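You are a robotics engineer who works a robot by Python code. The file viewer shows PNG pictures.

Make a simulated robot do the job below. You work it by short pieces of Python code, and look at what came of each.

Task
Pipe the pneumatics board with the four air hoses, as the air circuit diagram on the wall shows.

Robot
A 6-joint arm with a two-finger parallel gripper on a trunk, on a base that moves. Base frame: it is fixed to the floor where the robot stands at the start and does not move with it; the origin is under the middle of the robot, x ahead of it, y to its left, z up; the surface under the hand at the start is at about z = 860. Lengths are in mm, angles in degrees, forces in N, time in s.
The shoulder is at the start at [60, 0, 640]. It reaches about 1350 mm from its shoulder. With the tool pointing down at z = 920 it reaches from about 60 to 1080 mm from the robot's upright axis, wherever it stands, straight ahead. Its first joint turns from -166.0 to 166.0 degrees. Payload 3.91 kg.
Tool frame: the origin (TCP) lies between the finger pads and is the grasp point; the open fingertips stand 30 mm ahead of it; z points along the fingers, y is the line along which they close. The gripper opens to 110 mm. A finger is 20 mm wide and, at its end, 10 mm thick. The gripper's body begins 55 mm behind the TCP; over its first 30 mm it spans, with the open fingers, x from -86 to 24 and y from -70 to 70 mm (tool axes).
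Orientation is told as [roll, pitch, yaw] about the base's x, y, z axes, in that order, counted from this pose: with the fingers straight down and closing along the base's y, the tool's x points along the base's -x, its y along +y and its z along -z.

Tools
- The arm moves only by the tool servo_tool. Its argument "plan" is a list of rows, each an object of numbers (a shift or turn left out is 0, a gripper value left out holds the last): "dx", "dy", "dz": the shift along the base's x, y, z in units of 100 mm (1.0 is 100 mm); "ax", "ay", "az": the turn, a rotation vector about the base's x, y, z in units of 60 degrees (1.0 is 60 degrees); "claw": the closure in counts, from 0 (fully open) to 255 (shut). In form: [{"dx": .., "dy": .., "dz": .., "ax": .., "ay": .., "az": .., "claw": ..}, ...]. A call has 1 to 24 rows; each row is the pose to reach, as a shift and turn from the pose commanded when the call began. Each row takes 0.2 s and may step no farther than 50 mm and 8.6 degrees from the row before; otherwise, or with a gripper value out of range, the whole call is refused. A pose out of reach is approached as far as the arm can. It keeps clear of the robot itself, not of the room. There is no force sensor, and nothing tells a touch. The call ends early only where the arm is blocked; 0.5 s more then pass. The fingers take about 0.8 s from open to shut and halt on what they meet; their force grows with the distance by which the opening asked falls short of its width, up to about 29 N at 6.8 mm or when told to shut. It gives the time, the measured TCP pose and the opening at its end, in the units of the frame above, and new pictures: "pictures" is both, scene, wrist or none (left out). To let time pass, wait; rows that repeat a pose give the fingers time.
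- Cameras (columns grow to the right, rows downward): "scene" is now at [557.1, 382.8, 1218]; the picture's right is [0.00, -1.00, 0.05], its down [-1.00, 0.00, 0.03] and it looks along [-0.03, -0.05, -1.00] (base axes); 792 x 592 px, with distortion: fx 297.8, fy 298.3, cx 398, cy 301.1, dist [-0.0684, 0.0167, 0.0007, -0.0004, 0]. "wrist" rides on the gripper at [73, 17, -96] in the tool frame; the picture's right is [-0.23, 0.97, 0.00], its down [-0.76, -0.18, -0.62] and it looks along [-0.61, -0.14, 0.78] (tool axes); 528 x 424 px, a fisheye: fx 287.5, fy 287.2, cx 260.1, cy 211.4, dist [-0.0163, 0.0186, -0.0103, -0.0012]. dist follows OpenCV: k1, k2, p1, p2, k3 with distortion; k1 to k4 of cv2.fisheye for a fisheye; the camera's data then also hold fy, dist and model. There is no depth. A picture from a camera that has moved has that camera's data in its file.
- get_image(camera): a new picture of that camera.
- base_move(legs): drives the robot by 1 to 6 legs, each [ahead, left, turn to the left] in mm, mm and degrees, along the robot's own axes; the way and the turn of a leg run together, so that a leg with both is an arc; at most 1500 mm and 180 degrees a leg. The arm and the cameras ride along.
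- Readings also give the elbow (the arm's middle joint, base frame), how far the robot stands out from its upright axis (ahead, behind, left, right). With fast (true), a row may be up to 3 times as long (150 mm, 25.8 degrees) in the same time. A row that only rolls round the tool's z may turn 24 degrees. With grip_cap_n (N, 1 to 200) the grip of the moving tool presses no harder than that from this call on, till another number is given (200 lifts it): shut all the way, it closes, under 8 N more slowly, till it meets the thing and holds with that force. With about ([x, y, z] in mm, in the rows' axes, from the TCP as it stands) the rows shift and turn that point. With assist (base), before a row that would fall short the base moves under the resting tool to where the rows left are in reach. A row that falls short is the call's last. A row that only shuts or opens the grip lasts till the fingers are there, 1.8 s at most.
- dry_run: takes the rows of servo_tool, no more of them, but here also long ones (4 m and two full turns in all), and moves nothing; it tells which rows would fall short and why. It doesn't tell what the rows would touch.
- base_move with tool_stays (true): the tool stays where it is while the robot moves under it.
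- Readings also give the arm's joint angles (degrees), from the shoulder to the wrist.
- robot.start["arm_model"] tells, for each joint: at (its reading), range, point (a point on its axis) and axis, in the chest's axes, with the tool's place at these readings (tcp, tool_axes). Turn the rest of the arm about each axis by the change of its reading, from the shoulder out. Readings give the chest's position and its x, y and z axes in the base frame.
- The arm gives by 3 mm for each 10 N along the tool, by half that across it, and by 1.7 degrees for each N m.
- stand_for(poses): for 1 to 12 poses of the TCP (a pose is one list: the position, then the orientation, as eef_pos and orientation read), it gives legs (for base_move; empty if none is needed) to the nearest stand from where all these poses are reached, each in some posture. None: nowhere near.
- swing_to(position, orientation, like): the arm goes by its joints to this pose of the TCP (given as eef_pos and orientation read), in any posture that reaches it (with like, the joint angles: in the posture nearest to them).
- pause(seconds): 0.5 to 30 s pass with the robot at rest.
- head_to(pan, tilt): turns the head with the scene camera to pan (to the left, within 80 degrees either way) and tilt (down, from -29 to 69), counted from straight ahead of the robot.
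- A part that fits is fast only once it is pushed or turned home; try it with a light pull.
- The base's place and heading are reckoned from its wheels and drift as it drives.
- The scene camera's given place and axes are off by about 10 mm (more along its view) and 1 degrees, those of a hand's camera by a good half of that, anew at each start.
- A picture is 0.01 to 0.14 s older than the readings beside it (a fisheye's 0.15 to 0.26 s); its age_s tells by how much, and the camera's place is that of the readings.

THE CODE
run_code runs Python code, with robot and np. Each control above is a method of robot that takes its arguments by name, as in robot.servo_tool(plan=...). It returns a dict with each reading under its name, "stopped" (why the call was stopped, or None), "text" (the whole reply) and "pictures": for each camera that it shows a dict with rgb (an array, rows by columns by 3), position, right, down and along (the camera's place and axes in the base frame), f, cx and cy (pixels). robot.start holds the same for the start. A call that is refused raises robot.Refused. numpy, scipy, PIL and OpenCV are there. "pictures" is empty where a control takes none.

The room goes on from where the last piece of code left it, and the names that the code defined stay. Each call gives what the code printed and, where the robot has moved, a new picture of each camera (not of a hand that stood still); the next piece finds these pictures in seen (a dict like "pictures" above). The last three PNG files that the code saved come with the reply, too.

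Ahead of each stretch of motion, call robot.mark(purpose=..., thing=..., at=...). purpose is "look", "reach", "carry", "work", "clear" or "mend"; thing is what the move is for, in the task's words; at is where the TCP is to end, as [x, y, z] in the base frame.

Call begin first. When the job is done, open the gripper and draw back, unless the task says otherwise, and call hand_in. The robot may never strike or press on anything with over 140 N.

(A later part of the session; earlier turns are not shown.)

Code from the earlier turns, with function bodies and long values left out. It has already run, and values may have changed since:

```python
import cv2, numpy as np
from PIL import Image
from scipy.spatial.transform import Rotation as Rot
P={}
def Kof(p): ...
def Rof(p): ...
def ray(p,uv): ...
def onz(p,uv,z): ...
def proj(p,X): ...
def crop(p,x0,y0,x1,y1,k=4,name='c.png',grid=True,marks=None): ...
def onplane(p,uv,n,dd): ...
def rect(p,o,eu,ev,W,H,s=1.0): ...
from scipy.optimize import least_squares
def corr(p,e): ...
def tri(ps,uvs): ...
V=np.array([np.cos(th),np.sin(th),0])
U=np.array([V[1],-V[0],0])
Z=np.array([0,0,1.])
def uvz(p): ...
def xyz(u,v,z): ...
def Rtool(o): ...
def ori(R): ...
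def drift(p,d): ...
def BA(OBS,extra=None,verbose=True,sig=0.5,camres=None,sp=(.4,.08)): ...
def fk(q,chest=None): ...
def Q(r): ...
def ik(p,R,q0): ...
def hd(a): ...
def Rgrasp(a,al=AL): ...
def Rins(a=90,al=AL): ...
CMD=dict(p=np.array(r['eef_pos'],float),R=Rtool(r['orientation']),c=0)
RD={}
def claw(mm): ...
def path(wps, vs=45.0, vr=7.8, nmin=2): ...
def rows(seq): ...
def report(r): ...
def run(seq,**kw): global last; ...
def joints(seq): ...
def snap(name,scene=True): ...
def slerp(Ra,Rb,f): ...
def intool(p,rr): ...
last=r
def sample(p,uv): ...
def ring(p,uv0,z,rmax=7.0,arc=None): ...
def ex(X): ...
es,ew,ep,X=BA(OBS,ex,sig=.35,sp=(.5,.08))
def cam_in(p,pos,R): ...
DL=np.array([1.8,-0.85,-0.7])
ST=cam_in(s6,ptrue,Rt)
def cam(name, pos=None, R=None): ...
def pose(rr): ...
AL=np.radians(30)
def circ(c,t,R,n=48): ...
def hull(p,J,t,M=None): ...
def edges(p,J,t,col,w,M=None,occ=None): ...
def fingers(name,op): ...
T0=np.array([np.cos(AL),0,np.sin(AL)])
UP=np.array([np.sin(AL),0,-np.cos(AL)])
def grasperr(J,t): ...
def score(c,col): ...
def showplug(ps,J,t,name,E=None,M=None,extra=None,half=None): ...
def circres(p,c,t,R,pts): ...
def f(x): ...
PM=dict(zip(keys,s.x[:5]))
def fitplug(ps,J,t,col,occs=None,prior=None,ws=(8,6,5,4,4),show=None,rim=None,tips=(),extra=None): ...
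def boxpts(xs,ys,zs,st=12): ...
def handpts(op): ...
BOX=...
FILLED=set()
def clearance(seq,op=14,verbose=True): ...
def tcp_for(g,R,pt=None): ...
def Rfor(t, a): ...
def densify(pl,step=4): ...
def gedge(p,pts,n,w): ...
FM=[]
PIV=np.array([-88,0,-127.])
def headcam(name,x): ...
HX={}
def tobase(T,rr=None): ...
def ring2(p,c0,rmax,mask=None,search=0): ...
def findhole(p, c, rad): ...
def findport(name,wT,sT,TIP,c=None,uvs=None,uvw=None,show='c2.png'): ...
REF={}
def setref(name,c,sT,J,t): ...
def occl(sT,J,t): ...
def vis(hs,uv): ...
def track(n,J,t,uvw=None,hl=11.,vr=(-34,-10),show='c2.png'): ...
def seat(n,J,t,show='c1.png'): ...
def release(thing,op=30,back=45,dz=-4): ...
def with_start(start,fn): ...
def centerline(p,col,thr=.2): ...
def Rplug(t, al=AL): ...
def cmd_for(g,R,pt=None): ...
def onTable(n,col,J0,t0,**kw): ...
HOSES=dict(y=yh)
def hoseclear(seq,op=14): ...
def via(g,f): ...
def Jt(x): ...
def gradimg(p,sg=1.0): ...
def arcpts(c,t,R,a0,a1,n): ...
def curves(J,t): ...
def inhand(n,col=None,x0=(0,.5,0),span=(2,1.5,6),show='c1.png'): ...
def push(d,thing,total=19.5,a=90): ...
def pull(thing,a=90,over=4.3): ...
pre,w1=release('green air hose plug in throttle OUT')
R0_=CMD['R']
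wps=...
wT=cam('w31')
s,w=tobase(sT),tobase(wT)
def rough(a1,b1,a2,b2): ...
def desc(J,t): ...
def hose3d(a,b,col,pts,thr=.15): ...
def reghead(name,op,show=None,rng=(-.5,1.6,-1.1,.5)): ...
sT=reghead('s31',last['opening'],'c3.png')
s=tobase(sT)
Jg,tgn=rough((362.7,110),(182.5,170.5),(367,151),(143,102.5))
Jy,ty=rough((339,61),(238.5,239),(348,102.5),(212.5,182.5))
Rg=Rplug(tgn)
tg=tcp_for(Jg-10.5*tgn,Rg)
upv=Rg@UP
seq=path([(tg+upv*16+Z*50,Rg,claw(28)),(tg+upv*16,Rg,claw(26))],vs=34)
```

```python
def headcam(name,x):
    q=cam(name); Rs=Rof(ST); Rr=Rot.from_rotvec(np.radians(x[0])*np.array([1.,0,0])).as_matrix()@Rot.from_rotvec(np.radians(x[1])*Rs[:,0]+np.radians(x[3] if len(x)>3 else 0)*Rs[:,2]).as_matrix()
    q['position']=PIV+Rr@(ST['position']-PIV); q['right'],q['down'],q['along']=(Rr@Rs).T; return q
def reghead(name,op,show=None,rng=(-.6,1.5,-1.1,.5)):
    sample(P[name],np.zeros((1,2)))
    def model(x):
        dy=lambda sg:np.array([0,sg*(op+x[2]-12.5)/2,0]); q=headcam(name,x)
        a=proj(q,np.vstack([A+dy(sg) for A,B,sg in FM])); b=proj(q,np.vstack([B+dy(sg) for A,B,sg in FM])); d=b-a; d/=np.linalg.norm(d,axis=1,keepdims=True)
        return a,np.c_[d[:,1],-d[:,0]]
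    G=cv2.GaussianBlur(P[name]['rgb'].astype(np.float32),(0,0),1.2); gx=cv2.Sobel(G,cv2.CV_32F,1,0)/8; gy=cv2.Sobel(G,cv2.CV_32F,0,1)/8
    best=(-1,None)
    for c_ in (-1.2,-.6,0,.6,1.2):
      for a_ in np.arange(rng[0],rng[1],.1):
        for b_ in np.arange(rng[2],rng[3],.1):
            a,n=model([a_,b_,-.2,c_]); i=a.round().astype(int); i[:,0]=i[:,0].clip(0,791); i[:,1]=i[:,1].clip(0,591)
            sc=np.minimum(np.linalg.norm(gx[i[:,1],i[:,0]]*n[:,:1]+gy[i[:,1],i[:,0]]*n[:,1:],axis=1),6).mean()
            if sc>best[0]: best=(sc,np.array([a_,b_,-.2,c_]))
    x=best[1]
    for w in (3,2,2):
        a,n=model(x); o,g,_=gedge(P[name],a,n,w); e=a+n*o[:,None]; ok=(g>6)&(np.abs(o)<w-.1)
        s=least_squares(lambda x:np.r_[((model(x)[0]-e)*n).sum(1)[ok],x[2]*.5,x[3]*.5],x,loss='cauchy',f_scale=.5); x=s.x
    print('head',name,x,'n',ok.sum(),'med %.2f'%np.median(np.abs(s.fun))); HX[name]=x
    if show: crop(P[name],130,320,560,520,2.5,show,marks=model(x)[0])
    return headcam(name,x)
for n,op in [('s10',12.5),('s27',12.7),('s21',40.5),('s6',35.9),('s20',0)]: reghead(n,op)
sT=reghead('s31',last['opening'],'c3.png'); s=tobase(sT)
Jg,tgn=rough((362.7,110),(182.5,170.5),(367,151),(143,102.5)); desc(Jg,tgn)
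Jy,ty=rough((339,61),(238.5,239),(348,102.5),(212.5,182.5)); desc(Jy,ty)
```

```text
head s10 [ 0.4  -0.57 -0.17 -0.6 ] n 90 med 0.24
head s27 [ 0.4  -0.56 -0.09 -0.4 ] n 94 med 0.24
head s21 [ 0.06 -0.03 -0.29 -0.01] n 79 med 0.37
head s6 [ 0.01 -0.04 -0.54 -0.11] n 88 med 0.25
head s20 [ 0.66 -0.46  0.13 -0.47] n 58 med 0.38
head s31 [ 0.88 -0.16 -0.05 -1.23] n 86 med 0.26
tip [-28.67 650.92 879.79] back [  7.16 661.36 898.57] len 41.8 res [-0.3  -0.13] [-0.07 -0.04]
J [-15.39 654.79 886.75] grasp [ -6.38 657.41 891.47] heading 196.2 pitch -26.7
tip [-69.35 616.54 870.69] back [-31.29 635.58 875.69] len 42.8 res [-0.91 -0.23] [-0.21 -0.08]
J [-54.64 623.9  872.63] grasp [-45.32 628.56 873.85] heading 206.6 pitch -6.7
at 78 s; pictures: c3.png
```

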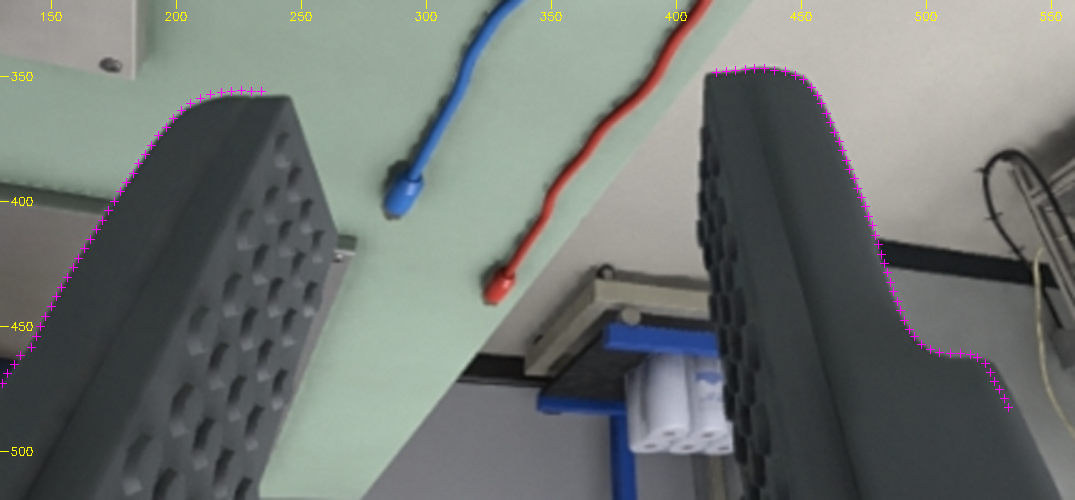

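```python
def headcam6(name,x):
    q=cam(name); Rr=Rot.from_rotvec(np.radians(x[3:6])).as_matrix(); q['position']=ST['position']+x[:3]; q['right'],q['down'],q['along']=(Rr@Rof(ST)).T; return q
def reg6(name,op,show=None,extra=None):
    q=headcam(name,HX[name]); x=np.r_[q['position']-ST['position'],np.degrees(Rot.from_matrix(Rof(q)@Rof(ST).T).as_rotvec()),HX[name][2]]; x00=x.copy()
    def model(x):
        dy=lambda sg:np.array([0,sg*(op+x[6]-12.5)/2,0]); q=headcam6(name,x)
        a=proj(q,np.vstack([A+dy(sg) for A,B,sg in FM])); b=proj(q,np.vstack([B+dy(sg) for A,B,sg in FM])); d=b-a; d/=np.linalg.norm(d,axis=1,keepdims=True)
        return a,np.c_[d[:,1],-d[:,0]]
    for w in (4,3,2,2):
        a,n=model(x); o,g,_=gedge(P[name],a,n,w); e=a+n*o[:,None]; ok=(g>6)&(np.abs(o)<w-.1)
        s=least_squares(lambda x:np.r_[((model(x)[0]-e)*n).sum(1)[ok],x[6]*.5,x[:3]*.1,x[3:6]*.3,extra(headcam6(name,x)) if extra else []],x,loss='soft_l1',f_scale=.5); x=s.x
    print(name,'from',x00,'to',x,'n',ok.sum(),'med %.2f'%np.median(np.abs(s.fun)),'sd',.3*np.sqrt(np.diag(np.linalg.inv(s.jac.T@s.jac))))
    if show: crop(P[name],130,320,560,520,2.5,show,marks=model(x)[0])
    return headcam6(name,x)
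for n,op in [('s10',12.5),('s27',12.7),('s21',40.5),('s6',35.9),('s16',26.5)]: reg6(n,op)
sT=reg6('s31',last['opening'],'c3.png'); s=tobase(sT)
Jg,tgn=rough((362.7,110),(182.5,170.5),(367,151),(143,102.5)); desc(Jg,tgn)
Jy,ty=rough((339,61),(238.5,239),(348,102.5),(212.5,182.5)); desc(Jy,ty)
```

```text
s10 from [ 1.05 -0.44 -0.37  0.1   0.62 -0.46 -0.17] to [ 0.9  -1.07 -0.85 -0.09  0.43  0.04  0.13] n 91 med 0.23 sd [0.19 0.14 0.06 0.06 0.12 0.13 0.1 ]
s27 from [ 1.03 -0.53 -0.37  0.2   0.59 -0.28 -0.09] to [ 1.23 -0.91 -0.97 -0.01  0.14 -0.06  0.05] n 93 med 0.23 sd [0.18 0.13 0.06 0.05 0.12 0.11 0.09]
s21 from [ 0.05 -0.11 -0.02  0.06  0.03 -0.   -0.29] to [-1.71 -0.06 -0.09  0.06  1.06 -0.14  0.95] n 85 med 0.28 sd [0.24 0.16 0.07 0.07 0.14 0.1  0.21]
s6 from [ 0.08  0.03 -0.02 -0.05  0.05 -0.09 -0.54] to [-0.97 -0.03 -0.15 -0.04  0.59 -0.15  0.3 ] n 88 med 0.25 sd [0.24 0.14 0.07 0.07 0.15 0.09 0.19]
s16 from [ 0.07 -0.04 -0.03  0.02  0.04  0.   -0.2 ] to [ 0.37  0.67 -0.01  0.3  -0.13 -0.46 -0.5 ] n 95 med 0.29 sd [0.25 0.15 0.06 0.06 0.16 0.1  0.16]
s31 from [ 0.36 -1.06 -0.2   0.26  0.28 -1.04 -0.05] to [-0.22 -2.76 -0.11 -0.3   0.61  0.06  0.9 ] n 90 med 0.22 sd [0.18 0.13 0.07 0.06 0.11 0.08 0.16]
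tip [-28.53 652.22 878.29] back [  7.68 662.77 896.17] len 41.7 res [0.42 0.19] [0.33 0.19]
J [-15.13 656.13 884.91] grasp [ -6.02 658.78 889.4 ] heading 196.2 pitch -25.4
tip [-69.41 617.72 870.62] back [-31.22 636.63 874.69] len 42.8 res [0.22 0.06] [0.51 0.2 ]
J [-54.67 625.01 872.19] grasp [-45.31 629.65 873.19] heading 206.3 pitch -5.5
at 78 s; pictures: c3.png
```

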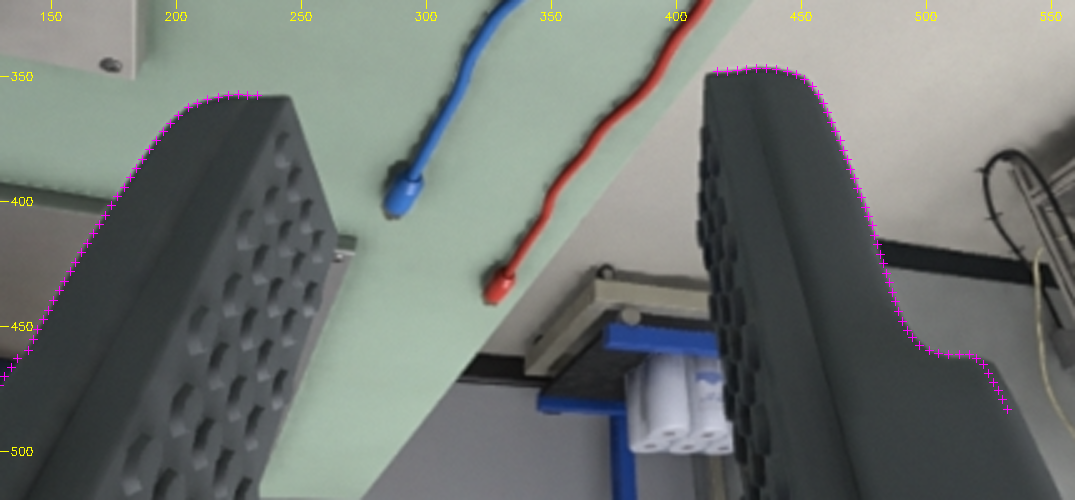

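```python
def headcam(name,x):
    q=cam(name); q['position']=ST['position']+np.array(x[:3]); return q
Rref=Rgrasp(2.4,AL); BW=xyz(-.58,-1.58,.14)
def reghead(name,op,show=None,R=None):
    sample(P[name],np.zeros((1,2))); R=Rtool(RD['w'+name[1:]]['orientation'])
    def model(x):
        dy=lambda sg:np.array([0,sg*(op+x[3]-12.5)/2,0]); q=headcam(name,x)
        a=proj(q,np.vstack([A+dy(sg) for A,B,sg in FM])); b=proj(q,np.vstack([B+dy(sg) for A,B,sg in FM])); d=b-a; d/=np.linalg.norm(d,axis=1,keepdims=True)
        return a,np.c_[d[:,1],-d[:,0]]
    x=np.r_[R.T@BW-Rref.T@BW,0]; x00=x.copy()
    for w in (5,4,3,2,2):
        a,n=model(x); o,g,_=gedge(P[name],a,n,w); e=a+n*o[:,None]; ok=(g>6)&(np.abs(o)<w-.1)
        s=least_squares(lambda x:np.r_[((model(x)[0]-e)*n).sum(1)[ok],(x-x00)*np.array([1,1,1,1.5])],x,loss='cauchy' if w<4 else 'soft_l1',f_scale=.5); x=s.x
    print('head',name,x,'pred',x00[:3],'n',ok.sum(),'med %.2f'%np.median(np.abs(s.fun))); HX[name]=x
    if show: crop(P[name],130,320,560,520,2.5,show,marks=model(x)[0])
    return headcam(name,x)
AA=[];bb=[]
for n in ['s6','s10','s11','s16','s17','s21','s22','s26','s27','s28','s31']:
    rr=RD['w'+n[1:]]; reghead(n,rr['opening']); AA.append(Rtool(rr['orientation']).T-Rref.T); bb.append(HX[n][:3])
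BW=np.linalg.lstsq(np.vstack(AA),np.concatenate(bb),rcond=None)[0]; print(uvz(BW),(np.vstack(AA)@BW-np.concatenate(bb)).reshape(-1,3))
sT=reghead('s31',last['opening'],'c3.png'); s=tobase(sT)
Jg,tgn=rough((362.7,110),(182.5,170.5),(367,151),(143,102.5)); desc(Jg,tgn)
Jy,ty=rough((339,61),(238.5,239),(348,102.5),(212.5,182.5)); desc(Jy,ty)
for n,nm,a,b in [('10','B',(233.53,62.88),(352.02,434.58)),('27','fOUT',(229.98,66.99),(356.18,439.12))]:
    w_,s_=tobase(cam('w'+n),RD['w'+n]),tobase(headcam('s'+n,HX['s'+n]),RD['w'+n]); c_=tri([w_,s_],[a,b]); print(nm,uvz(c_),proj(w_,c_)-a)
```

```text
head s6 [-0.   -0.07 -0.22 -0.36] pred [ 0.05  0.01 -0.03] n 89 med 0.26
head s10 [ 1.46 -0.93 -0.96 -0.11] pred [ 1.15 -0.97 -1.  ] n 93 med 0.25
head s11 [ 1.49 -0.88 -0.94 -0.07] pred [ 1.15 -0.97 -1.  ] n 87 med 0.24
head s16 [ 0.12 -0.06 -0.05 -0.2 ] pred [0.06 0.03 0.04] n 87 med 0.28
head s17 [-0.02 -0.07 -0.1  -0.3 ] pred [0.01 0.   0.  ] n 89 med 0.26
head s21 [-0.04 -0.16 -0.15 -0.15] pred [0.05 0.02 0.03] n 83 med 0.48
head s22 [-0.2  -0.13 -0.32 -0.18] pred [-0.02 -0.    0.  ] n 83 med 0.26
head s26 [ 0.37  0.07 -0.2  -0.05] pred [ 0.4   0.05 -0.08] n 93 med 0.20
head s27 [ 1.43 -0.94 -0.99 -0.03] pred [ 1.14 -0.97 -1.  ] n 93 med 0.23
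head s28 [ 1.42 -0.95 -0.99  0.01] pred [ 1.14 -0.97 -1.  ] n 91 med 0.23
head s31 [ 0.95 -2.32  0.07 -0.11] pred [ 1.69 -2.74  0.55] n 89 med 0.25
[-0.2  -1.17 -0.45] [[-0.01  0.07  0.19]
 [-0.05 -0.01 -0.1 ]
 [-0.07 -0.06 -0.11]
 [-0.07  0.07  0.07]
 [ 0.03  0.08  0.1 ]
 [ 0.08  0.17  0.17]
 [ 0.18  0.12  0.33]
 [ 0.08  0.02  0.14]
 [-0.02 -0.01 -0.07]
 [-0.01  0.   -0.07]
 [ 0.06  0.19  0.25]]
head s31 [ 0.94 -2.32  0.06 -0.09] pred [ 1.01 -2.13  0.31] n 89 med 0.25
tip [-28.49 652.74 875.85] back [  7.9  663.17 894.62] len 42.3 res [0.17 0.08] [0.16 0.1 ]
J [-14.74 656.68 882.94] grasp [ -5.7  659.27 887.61] heading 196.0 pitch -26.4
tip [-69.77 618.02 867.29] back [-31.19 637.05 872.08] len 43.3 res [-0.13 -0.04] [0.25 0.09]
J [-54.62 625.49 869.17] grasp [-45.26 630.11 870.33] heading 206.2 pitch -6.3
B [291.04 830.   926.82] [ 0.29 -0.03]
fOUT [284.98 714.21 909.68] [ 0.32 -0.04]
at 78 s; pictures: c3.png
```

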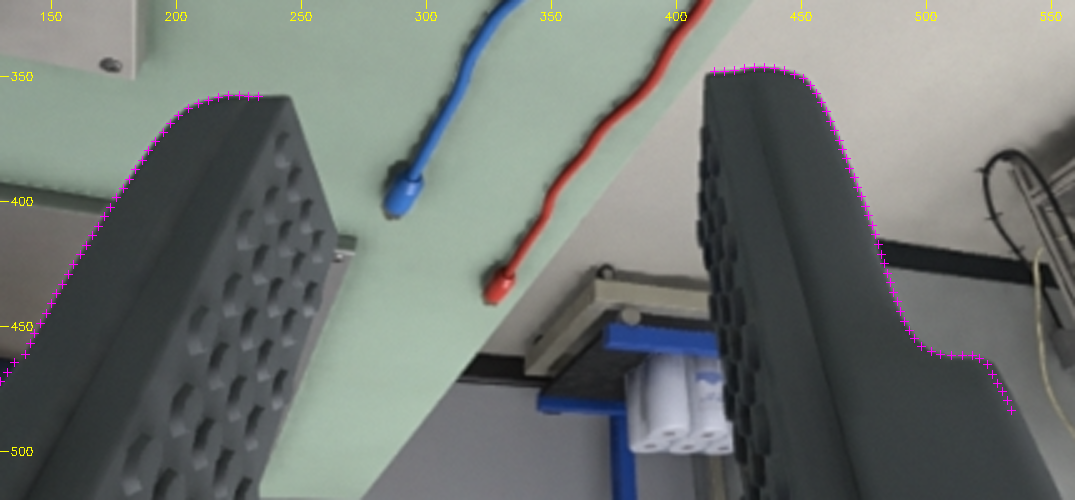

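```python
Rg=Rplug(tgn); tg=tcp_for(Jg-12*tgn,Rg); upv=Rg@UP
seq=path([(tg+upv*10+Z*60,Rg,claw(26)),(tg+Z*17,Rg,claw(23))],vs=34); clearance(seq,23)
robot.mark(purpose='reach',thing='green air hose, free plug',at=[float(v) for v in tg])
r=run(seq); snap('32')
J,t,d=onTable('32','g',Jg,tgn,ws=(12,10,8,6,5,4))
```

```text
clear: finger-valve 6@6, finger-board 29@6, finger-portp4 31@6, head-portp2 36@6, finger-portp1 36@6, finger-table 40@6, head-portp1 43@6, head-valve 46@6
t 80.3 stop None tcp uvz [ -5.75 660.4  933.3 ] err uvz [-0.    0.26  1.9 ] rot [-0.02  0.08  0.03] open 23.3 q [ -4.6   1.2 103.3   3.6  76.5  72.8]
head s32 [ 0.98 -2.35  0.12 -0.15] pred [ 0.93 -2.22  0.22] n 94 med 0.24
fit g J [ 4.74  1.62 51.53] t [0.856, 0.022, 0.516] n [90, 66] med 0.14
plug from grasp point: along 10.00, y 1.39, up -16.64; yaw 1.3 pitch -1.1
in base: J [-15.39 658.43 883.  ] t [-49.24 -12.84 -26.34]
at 80 s; pictures: scene, wrist, c1.png
```

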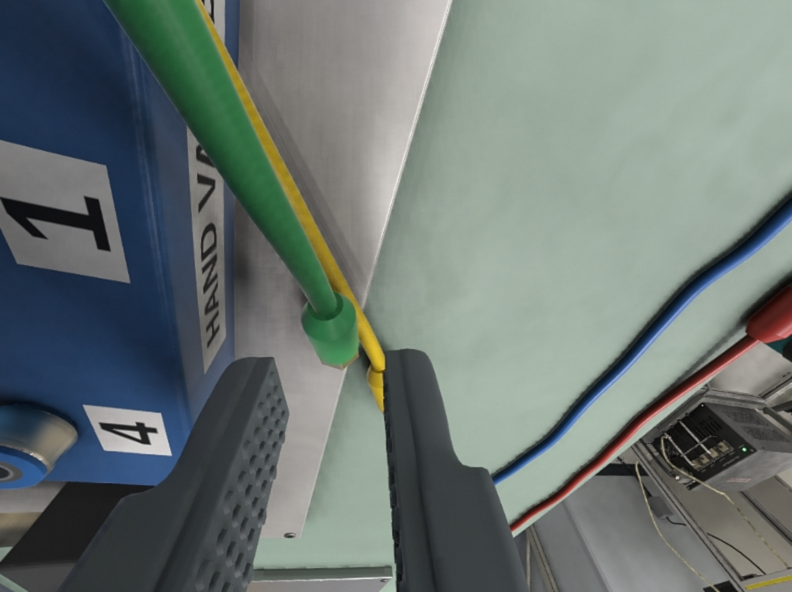

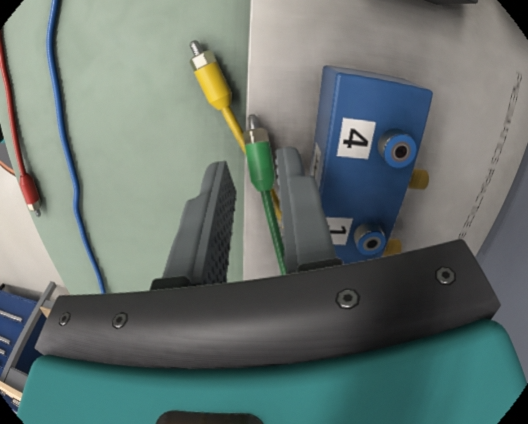

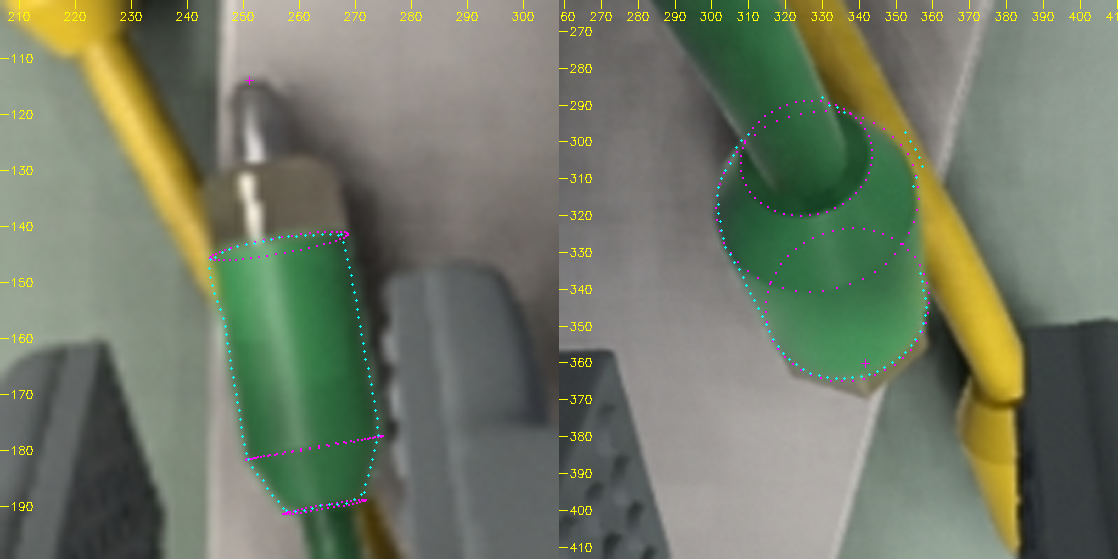

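```python
R_=CMD['R']; pa=CMD['p']+R_@(d-1.8*T0-2.6*UP)
seq=path([(pa,R_)],vs=10); clearance(seq[-1:],23)
r=run(seq+[(pa,R_,CMD['c']),(pa,R_,255.),(pa,R_,255.)]); snap('33')
J,t,wT,sT=inhand('33',x0=(1.8,2.4,-1),span=(3,2.4,6))
```

```text
clear: finger-valve 4@0, finger-board 8@0, head-portp2 17@0, finger-table 19@0, head-valve 25@0, finger-portp4 26@0, head-portp1 27@0, finger-portp1 32@0
t 82.2 stop None tcp uvz [ -4.1  661.57 910.8 ] err uvz [ 0.88 -0.23  0.28] rot [-0.02  0.08  0.03] open 12.8 q [ -4.5   1.7 105.    3.7  74.3  72.6]
head s33 [ 0.97 -2.29  0.2   0.17] pred [ 0.93 -2.22  0.22] n 87 med 0.22
in hand: along 2.08 up 3.97 pitch -1.6 y 0.32 yaw -0.1 score 232 tip [22.75  0.29 38.79]
at 82 s; pictures: scene, wrist, c1.png
```

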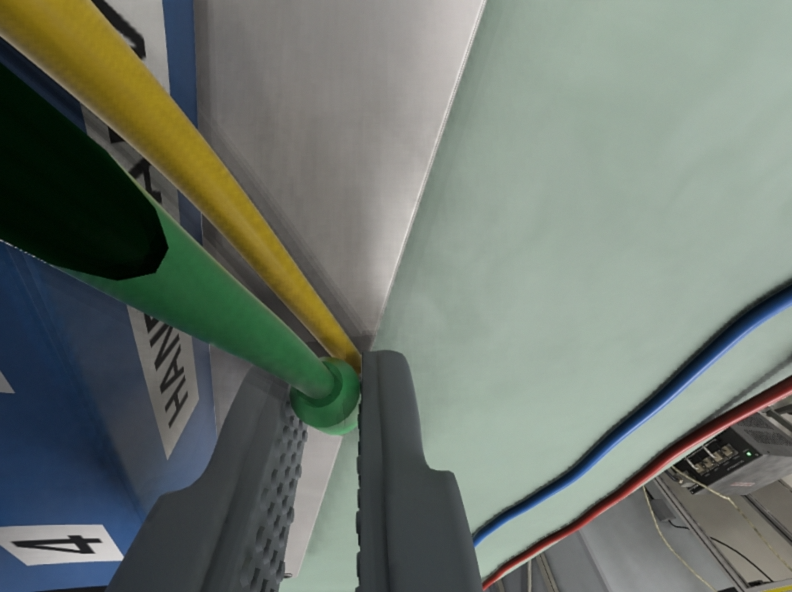

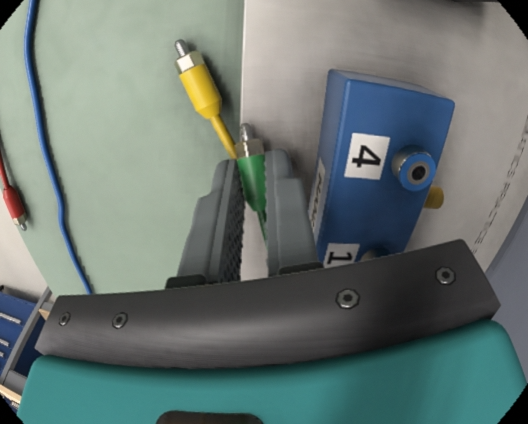

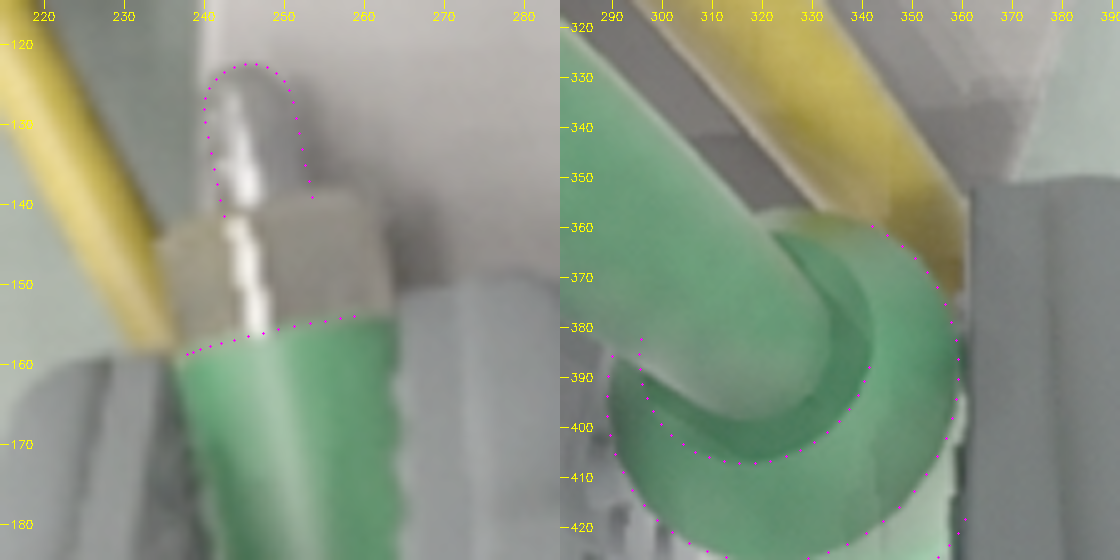

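```python
TIP=J+PM['Lt']*t; HOSES.pop('g'); Rg=CMD['R']
for a in (25,30,40,50):
    Ri=Rfor(t,a); fin=[(tcp_for(X['A']-Z*10,Ri,TIP),Ri,255)]; print(a,ik(fin[0][0],Ri,np.array([0,0,100,-60,50,80.])).round()); clearance(fin); hoseclear(fin)
AA_=32; Ri=Rfor(t,AA_)
wps=[(CMD['p']+Z*25,Rg),via((15,700,965),.3),via((75,785,990),.8),(tcp_for(X['A']+Z*27+hd(AA_)*6,Ri,TIP),Ri)]
seq=path(wps,vs=22,vr=6); joints(seq); clearance(seq); hoseclear(seq[3:]); print(robot.dry_run(plan=rows(seq[:24]))['text'])
```

```text
25 [ -8.  11.  99. -64.  62.  98.]
clear: finger-portA 5@0, head-wall 8@0, body-wall 8@0, finger-cyl 17@0, finger-wall 22@0, wcam-valve 31@0, wcam-portp4 32@0, wcam-portp1 39@0
hoses: body-y 6@0, head-y 27@0, finger-y 31@0, wcam-y 71@0
30 [ -8.  10. 101. -65.  57.  95.]
clear: finger-portA 5@0, head-wall 10@0, body-wall 15@0, finger-cyl 17@0, wcam-valve 20@0, finger-wall 22@0, wcam-portp4 23@0, wcam-portp1 27@0
hoses: body-y 6@0, head-y 24@0, finger-y 27@0, wcam-y 59@0
40 [ -6.   7. 104. -66.  47.  90.]
clear: wcam-portp1 2@0, finger-portA 5@0, wcam-valve 12@0, head-wall 14@0, finger-cyl 17@0, wcam-portp4 22@0, finger-wall 22@0, body-wall 29@0
hoses: body-y 2@0, finger-y 17@0, head-y 20@0, wcam-y 35@0
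50 [ -4.   5. 107. -66.  36.  84.]
clear: wcam-portp1 3@0, finger-portA 5@0, wcam-valve 12@0, finger-cyl 17@0, head-wall 18@0, wcam-portp2 22@0, wcam-portp4 22@0, finger-wall 23@0
hoses: body-y 3@0, finger-y 5@0, wcam-y 11@0, head-y 15@0
rows 15 qmin [-12.   1.  97. -63.  56.  73.] qmax [ -5.   9. 104.   4.  77.  90.] max step [2. 1. 2. 7. 2. 2.]
clear: head-wall 8@14, finger-valve 9@0, body-wall 15@14, finger-board 17@0, finger-wall 18@14, head-portp2 25@0, finger-table 28@0, finger-portp4 31@0
hoses: finger-y 26@11, body-y 30@11, head-y 53@11, wcam-y 60@11
every row is in reach
at 82 s; pictures: scene, wrist
```

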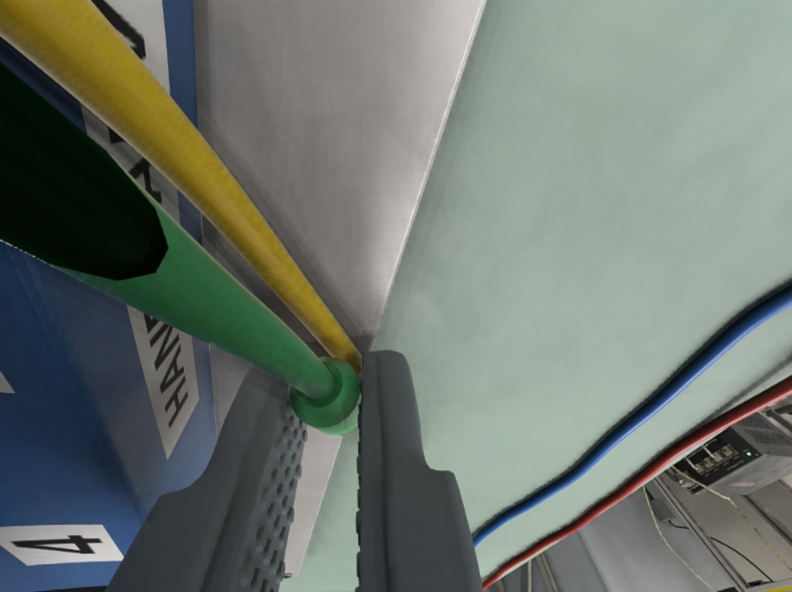

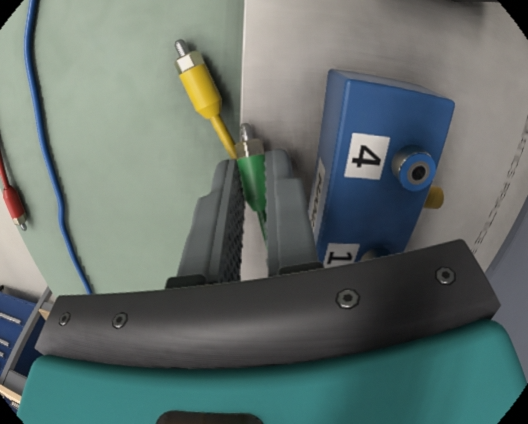

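```python
dr=[.2,.64,.22]
c1=tri([drift(corr(P['s1'],es),dr),corr(P['s3'],es)],[(573,158),(271.5,139)]); print(uvz(c1))
s21=tobase(headcam('s21',HX['s21']),RD['w21']); s16=tobase(headcam('s16',HX['s16']),RD['w16'])
c2=tri([drift(corr(P['s2'],es),dr),corr(P['s3'],es),corr(P['s4'],es),s16,s21],[(395,228),(443,316),(735,98),(576,494),(580,480)]); print(uvz(c2))
c3=tri([drift(corr(P['s0'],es),dr),drift(corr(P['s1'],es),dr),corr(P['s4'],es)],[(313,94),(631,290),(357,84)]); print('pipe end',uvz(c3))
```

```text
[-141.82  871.91 1117.92]
[ 391.12  879.39 1117.08]
pipe end [-144.24  880.18  892.68]
at 82 s; pictures: none, as the robot has not moved
```

```python
BOX['wall']=((-900,900),(878,999),(0,2000)); BOX['frame']=((-145,395),(872,999),(1115,1500))
robot.mark(purpose='carry',thing='green air hose plug to cylinder port A',at=[float(v) for v in tcp_for(X['A'],Ri,TIP)])
r=run(seq); snap('34')
if last['opening']>11:
    J0,t0=J,t
    J,t,wT,sT=inhand('34',x0=(2,4,-1.6),span=(1,1,4.5)); TIP=J+PM['Lt']*t; print('plug axis',uvz(pose(last)[1]@t)*57.3)
    c,d=findport('A',wT,sT,TIP)
```

```text
t 85.7 stop None tcp uvz [127.58 822.85 997.  ] err uvz [-0.4  -1.5  -0.14] rot [ 0.01 -0.32  0.17] open 12.8 q [ -7.    8.1  98.5 -63.2  56.1  89.8]
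head s34 [ 1.28 -2.04 -0.62  0.11] pred [ 1.25 -2.03 -0.71] n 83 med 0.24
in hand: along 1.90 up 4.00 pitch -1.0 y 0.31 yaw 0.0 score 201 tip [22.75  0.33 38.43]
plug axis [ -0.22  -0.22 -57.3 ]
port A [138.63 827.96 926.68] map [139.78 831.11 929.28] px [228.45  63.64] [354.8  443.11] res [ 0.15 -0.02] [0.19 0.03] 3.7 10.6
port - tip (u,v,z) [ -5.76  -4.76 -29.74]
at 86 s; pictures: scene, wrist, c1.png, c2.png
```

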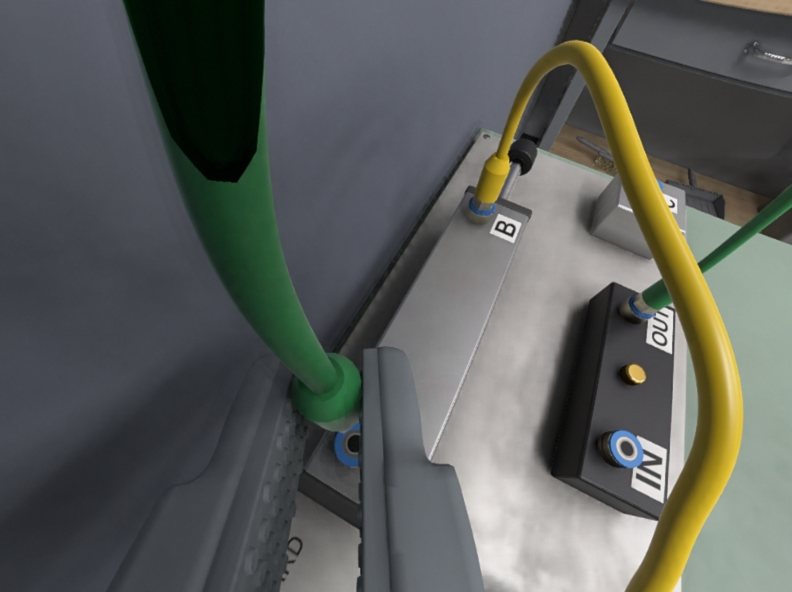

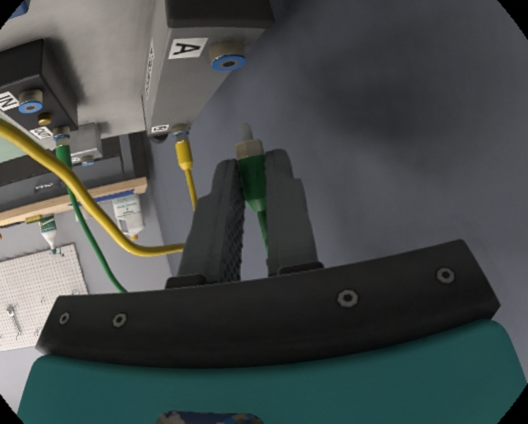

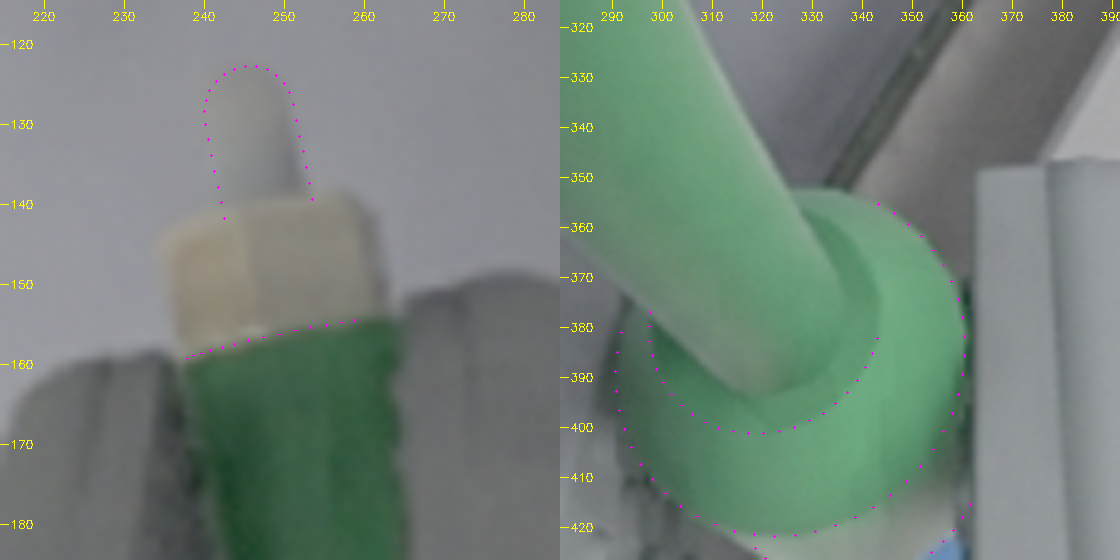

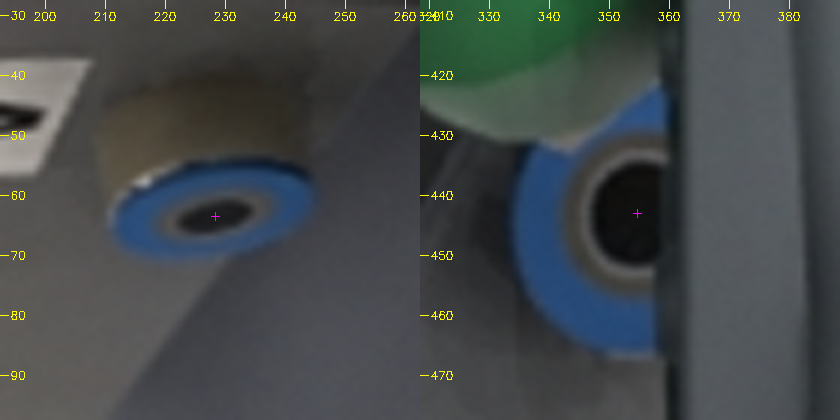

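```python
def setlm(name,c,sT,lm,off=None):
    s=tobase(sT); x=X[lm]+(c-X[name]); uv=findhole(s,x,10); uv,e=ring2(s,onz(s,uv,x[2]),6.8); REF.update(c=c,lm=onz(s,uv,x[2])); print('landmark',lm,uv,'%.1f'%e,uvz(REF['lm']-x))
def track2(n,J,t,uvw=None,show='c2.png'):
    sT=reghead('s'+n,last['opening']); wT=cam('w'+n); s,w=tobase(sT),tobase(wT); c=REF['c']; p,R=pose(last); TIP=J+PM['Lt']*t
    a=findhole(w,c,8) if uvw is None else uvw; a,ea=ring2(w,onz(w,a,c[2]),6.8); b=None
    if REF.get('lm') is not None: b=findhole(s,REF['lm'],8); b,eb=ring2(s,onz(s,b,REF['lm'][2]),6.8)
    o=least_squares(lambda x:np.r_[(proj(w,c+x)-a)/.3,(proj(s,REF['lm']+x)-b)/.4 if b is not None else [],x/.7],np.zeros(3))
    d=c+o.x-(p+R@(TIP+DL)); print('port moved in reading',uvz(o.x),'res',o.fun[:-3],'px',a,b); print('port - tip (u,v,z)',uvz(d))
    tp=proj(wT,TIP); x0,y0=int(tp[0]-45),int(tp[1]-50)
    Image.fromarray(np.hstack([crop(w,x0,y0,x0+90,y0+90,6,None,marks=[a,tp]),crop(s,260,320,440,590,2,None,marks=proj(s,[c+o.x]))])).save(show)
    return d
J,t=Jt([1.95,4.0,-1.3,.3,0]); TIP=J+PM['Lt']*t; p,R=pose(last); d=c-(p+R@(TIP+DL)); print(uvz(d))
setlm('A',c,sT,'IN')
r=run(path([(CMD['p']+d*[1,1,0]-Z*13,CMD['R']),(CMD['p']+d+Z*3.5,CMD['R'])],vs=14)); snap('35')
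d=track2('35',J,t)
```

```text
[ -5.9   -4.81 -29.69]
landmark IN [626.52 448.  ] 4.1 [-0.24  0.18  0.  ]
t 87.0 stop None tcp uvz [122.42 818.55 971.4 ] err uvz [ 0.34 -0.98  0.45] rot [ 0.01 -0.32  0.17] open 12.8 q [ -7.5   8.2 101.2 -64.9  55.3  93.1]
head s35 [ 1.23 -2.05 -0.68  0.14] pred [ 1.25 -2.03 -0.71] n 70 med 0.26
port moved in reading [ 0.61  0.23 -0.29] res [-0.93  1.63 -1.59  1.04] px [242.67 113.94] [662.74 425.77]
port - tip (u,v,z) [-0.12 -0.29 -4.37]
at 87 s; pictures: scene, wrist, c2.png
```

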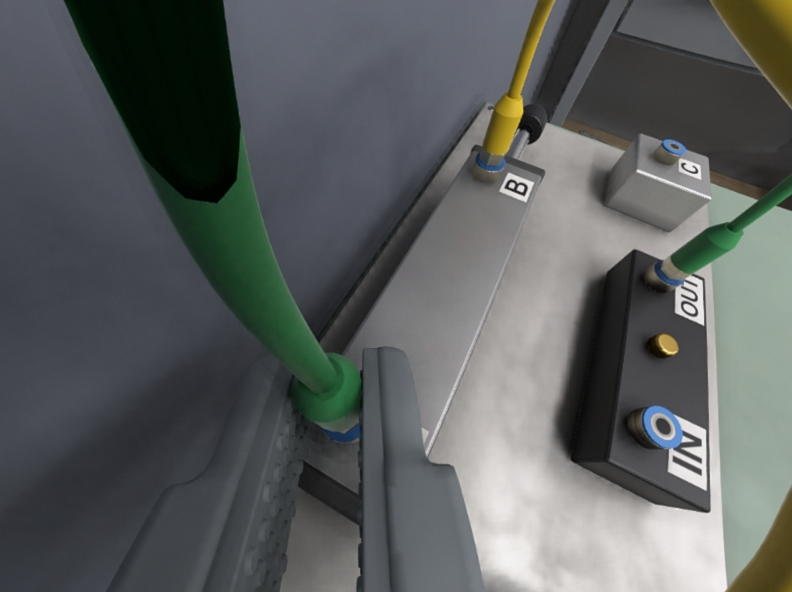

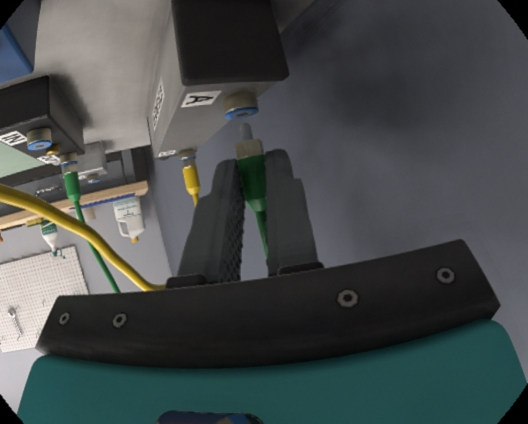

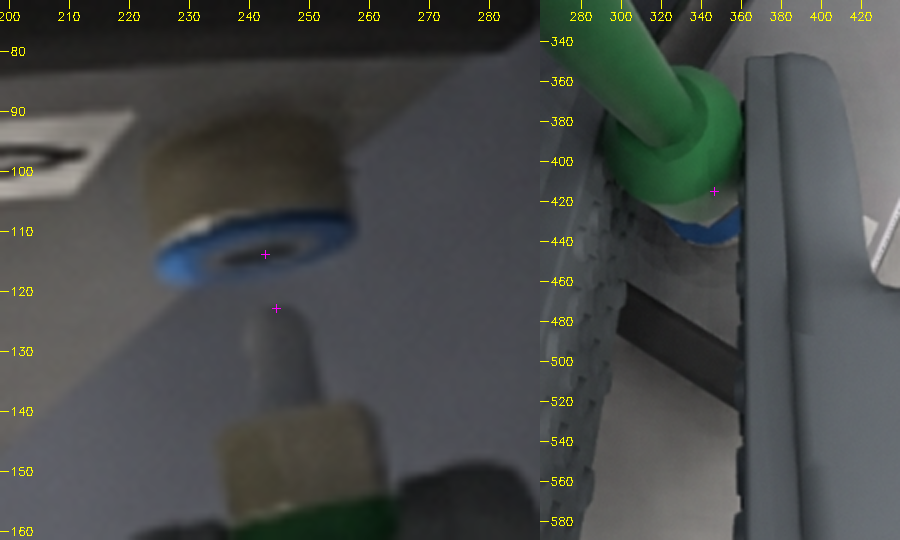

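```python
r=push(d+.5*hd(-58),'green air hose plug into cylinder port A',total=19.0,a=AA_); snap('36'); seat('36',J,t)
```

```text
t 88.7 stop None tcp uvz [122.66 817.27 957.3 ] err uvz [-0.58 -2.19  9.72] rot [ 0.88 -0.83  0.34] open 12.8 q [ -7.6   8.6 102.6 -67.2  54.3  96.1]
at 89 s; pictures: scene, wrist, c1.png
```

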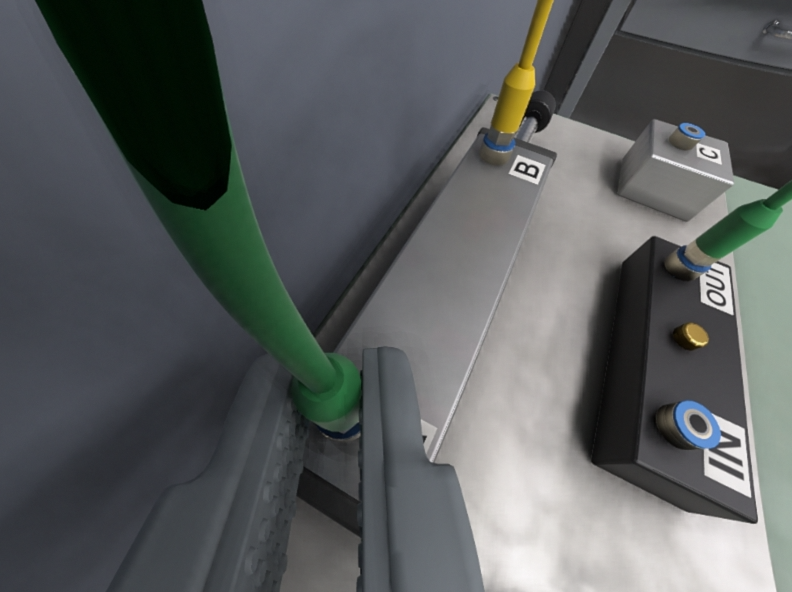

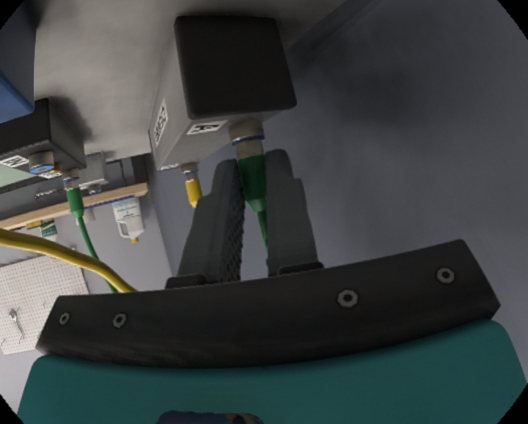

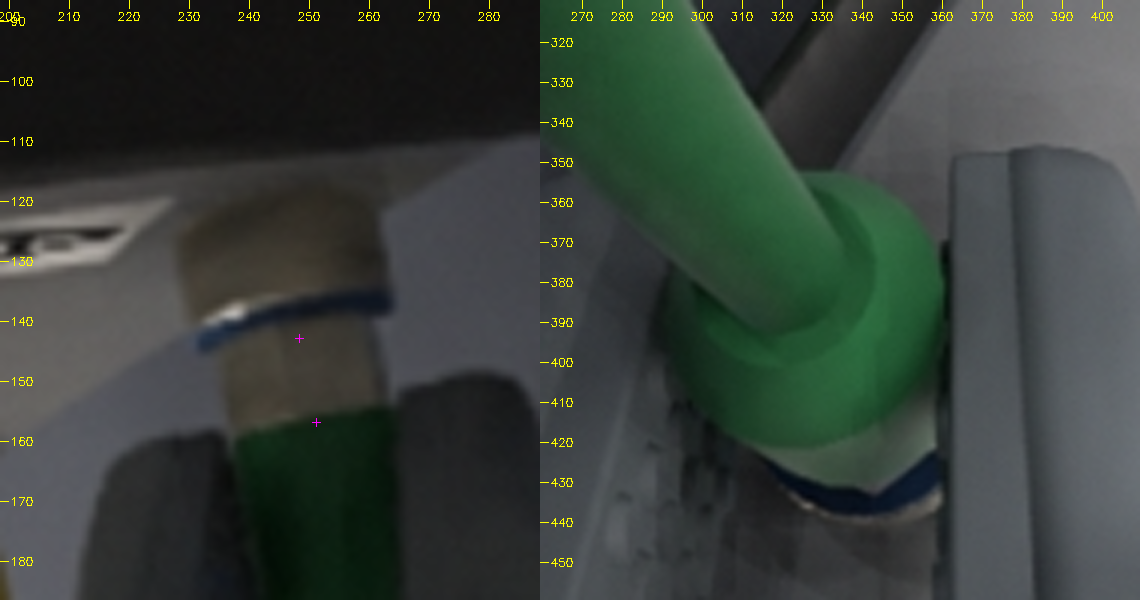

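```python
r=pull('green air hose plug in port A, light pull',a=AA_); snap('37'); seat('37',J,t)
s,w=tobase(headcam('s34',HX['s34']),RD['w34']),tobase(cam('w34'),RD['w34'])
for x in hose3d(w,s,'y',[(5,130),(40,155),(70,178),(95,211),(125,243),(160,251),(183,249)],.25): print(x)
```

```text
t 89.6 stop None tcp uvz [122.05 818.7  958.1 ] err uvz [ 0.71  0.43 -3.5 ] rot [ 0.09 -0.15  0.42] open 12.8 q [ -7.5   8.5 102.2 -65.6  54.5  94.6]
[[148.0, 717.0, 936.0], [332.0, 633.0, 868.0], [334.0, 632.0, 867.0]]
[[300.0, 686.0, 916.0], [298.0, 687.0, 917.0], [302.0, 686.0, 915.0]]
[[269.0, 722.0, 950.0], [268.0, 722.0, 950.0], [269.0, 722.0, 949.0]]
[[214.0, 747.0, 982.0], [215.0, 746.0, 982.0], [142.0, 757.0, 983.0]]
[[180.0, 764.0, 1004.0], [180.0, 764.0, 1004.0], [179.0, 764.0, 1004.0]]
[[192.0, 783.0, 1015.0], [192.0, 783.0, 1015.0], [192.0, 783.0, 1015.0]]
[[214.0, 800.0, 1021.0], [213.0, 800.0, 1021.0], [214.0, 800.0, 1021.0]]
at 90 s; pictures: scene, wrist, c1.png
```

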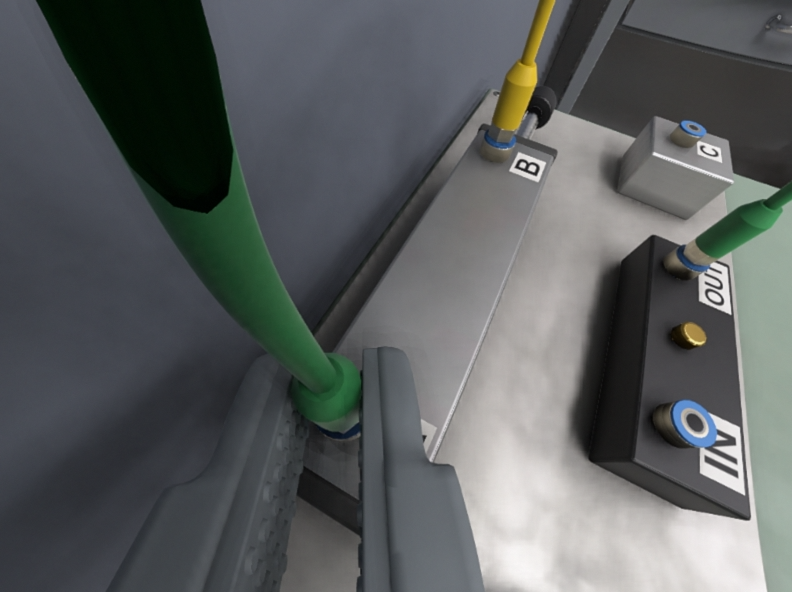

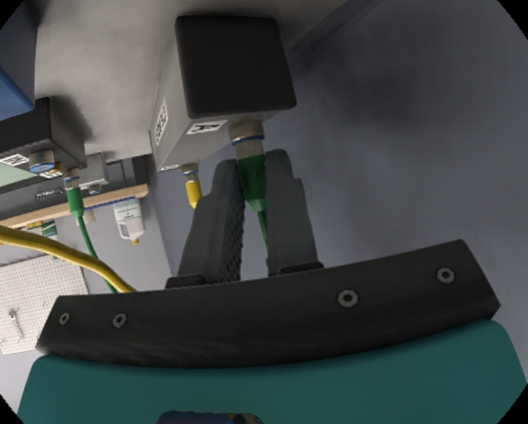

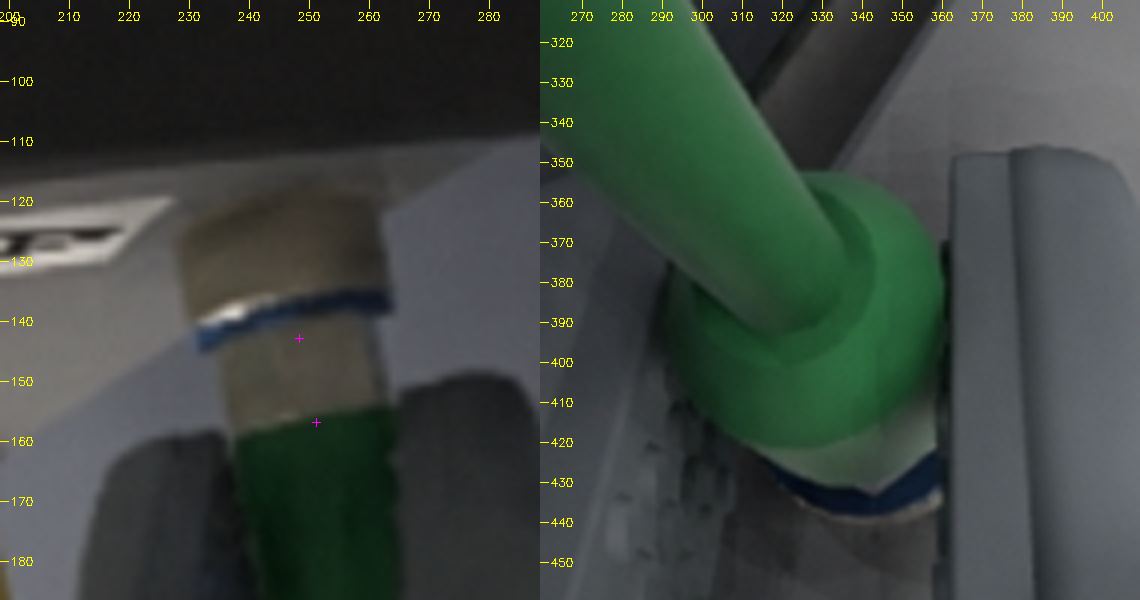

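```python
FILLED.add('A')
pre,w1=release('green air hose plug in port A',back=55,dz=-3)
Rg=Rgrasp(207,np.radians(15)); tg=tcp_for(xyz(-47,632,872),Rg); R0_=CMD['R']
wps=[w1,(xyz(20,730,1020),slerp(R0_,Rg,.45),claw(30)),(tg+Z*95,Rg,claw(28))]
seq=pre+with_start(pre[-1],lambda:path(wps,vs=40,vr=7)); joints(seq); clearance(seq[3:],30); hoseclear(seq[3:],30)
r=run(seq[:4])
robot.mark(purpose='reach',thing='yellow air hose, free plug',at=[float(v) for v in tg])
r=run(seq[4:]); snap('38')
```

```text
rows 15 qmin [-12.   0.  94. -65.  55.  62.] qmax [ -5.   9. 102.  13.  88.  95.] max step [ 2.  2.  2. 10.  3.  6.]
clear: wcam-portp4 29@0, finger-portA 33@0, wcam-valve 39@0, head-wall 44@0, finger-cyl 46@0, wcam-portp1 47@0, head-frame 48@0, finger-wall 48@0
hoses: finger-y 18@0, body-y 50@0, wcam-y 69@0, head-y 72@0
t 91.1 stop None tcp uvz [ 82.84 793.87 987.4 ] err uvz [0.85 0.13 0.23] rot [-0.06 -0.01  0.34] open 30.1 q [-11.1   5.8 102.4 -63.8  58.7  93.5]
t 93.7 stop None tcp uvz [-42.8  634.49 994.7 ] err uvz [ 1.   -0.09  1.86] rot [0.3  0.04 0.16] open 28.9 q [-4.9 -0.1 98.8 13.3 87.7 61.6]
at 94 s; pictures: scene, wrist
```

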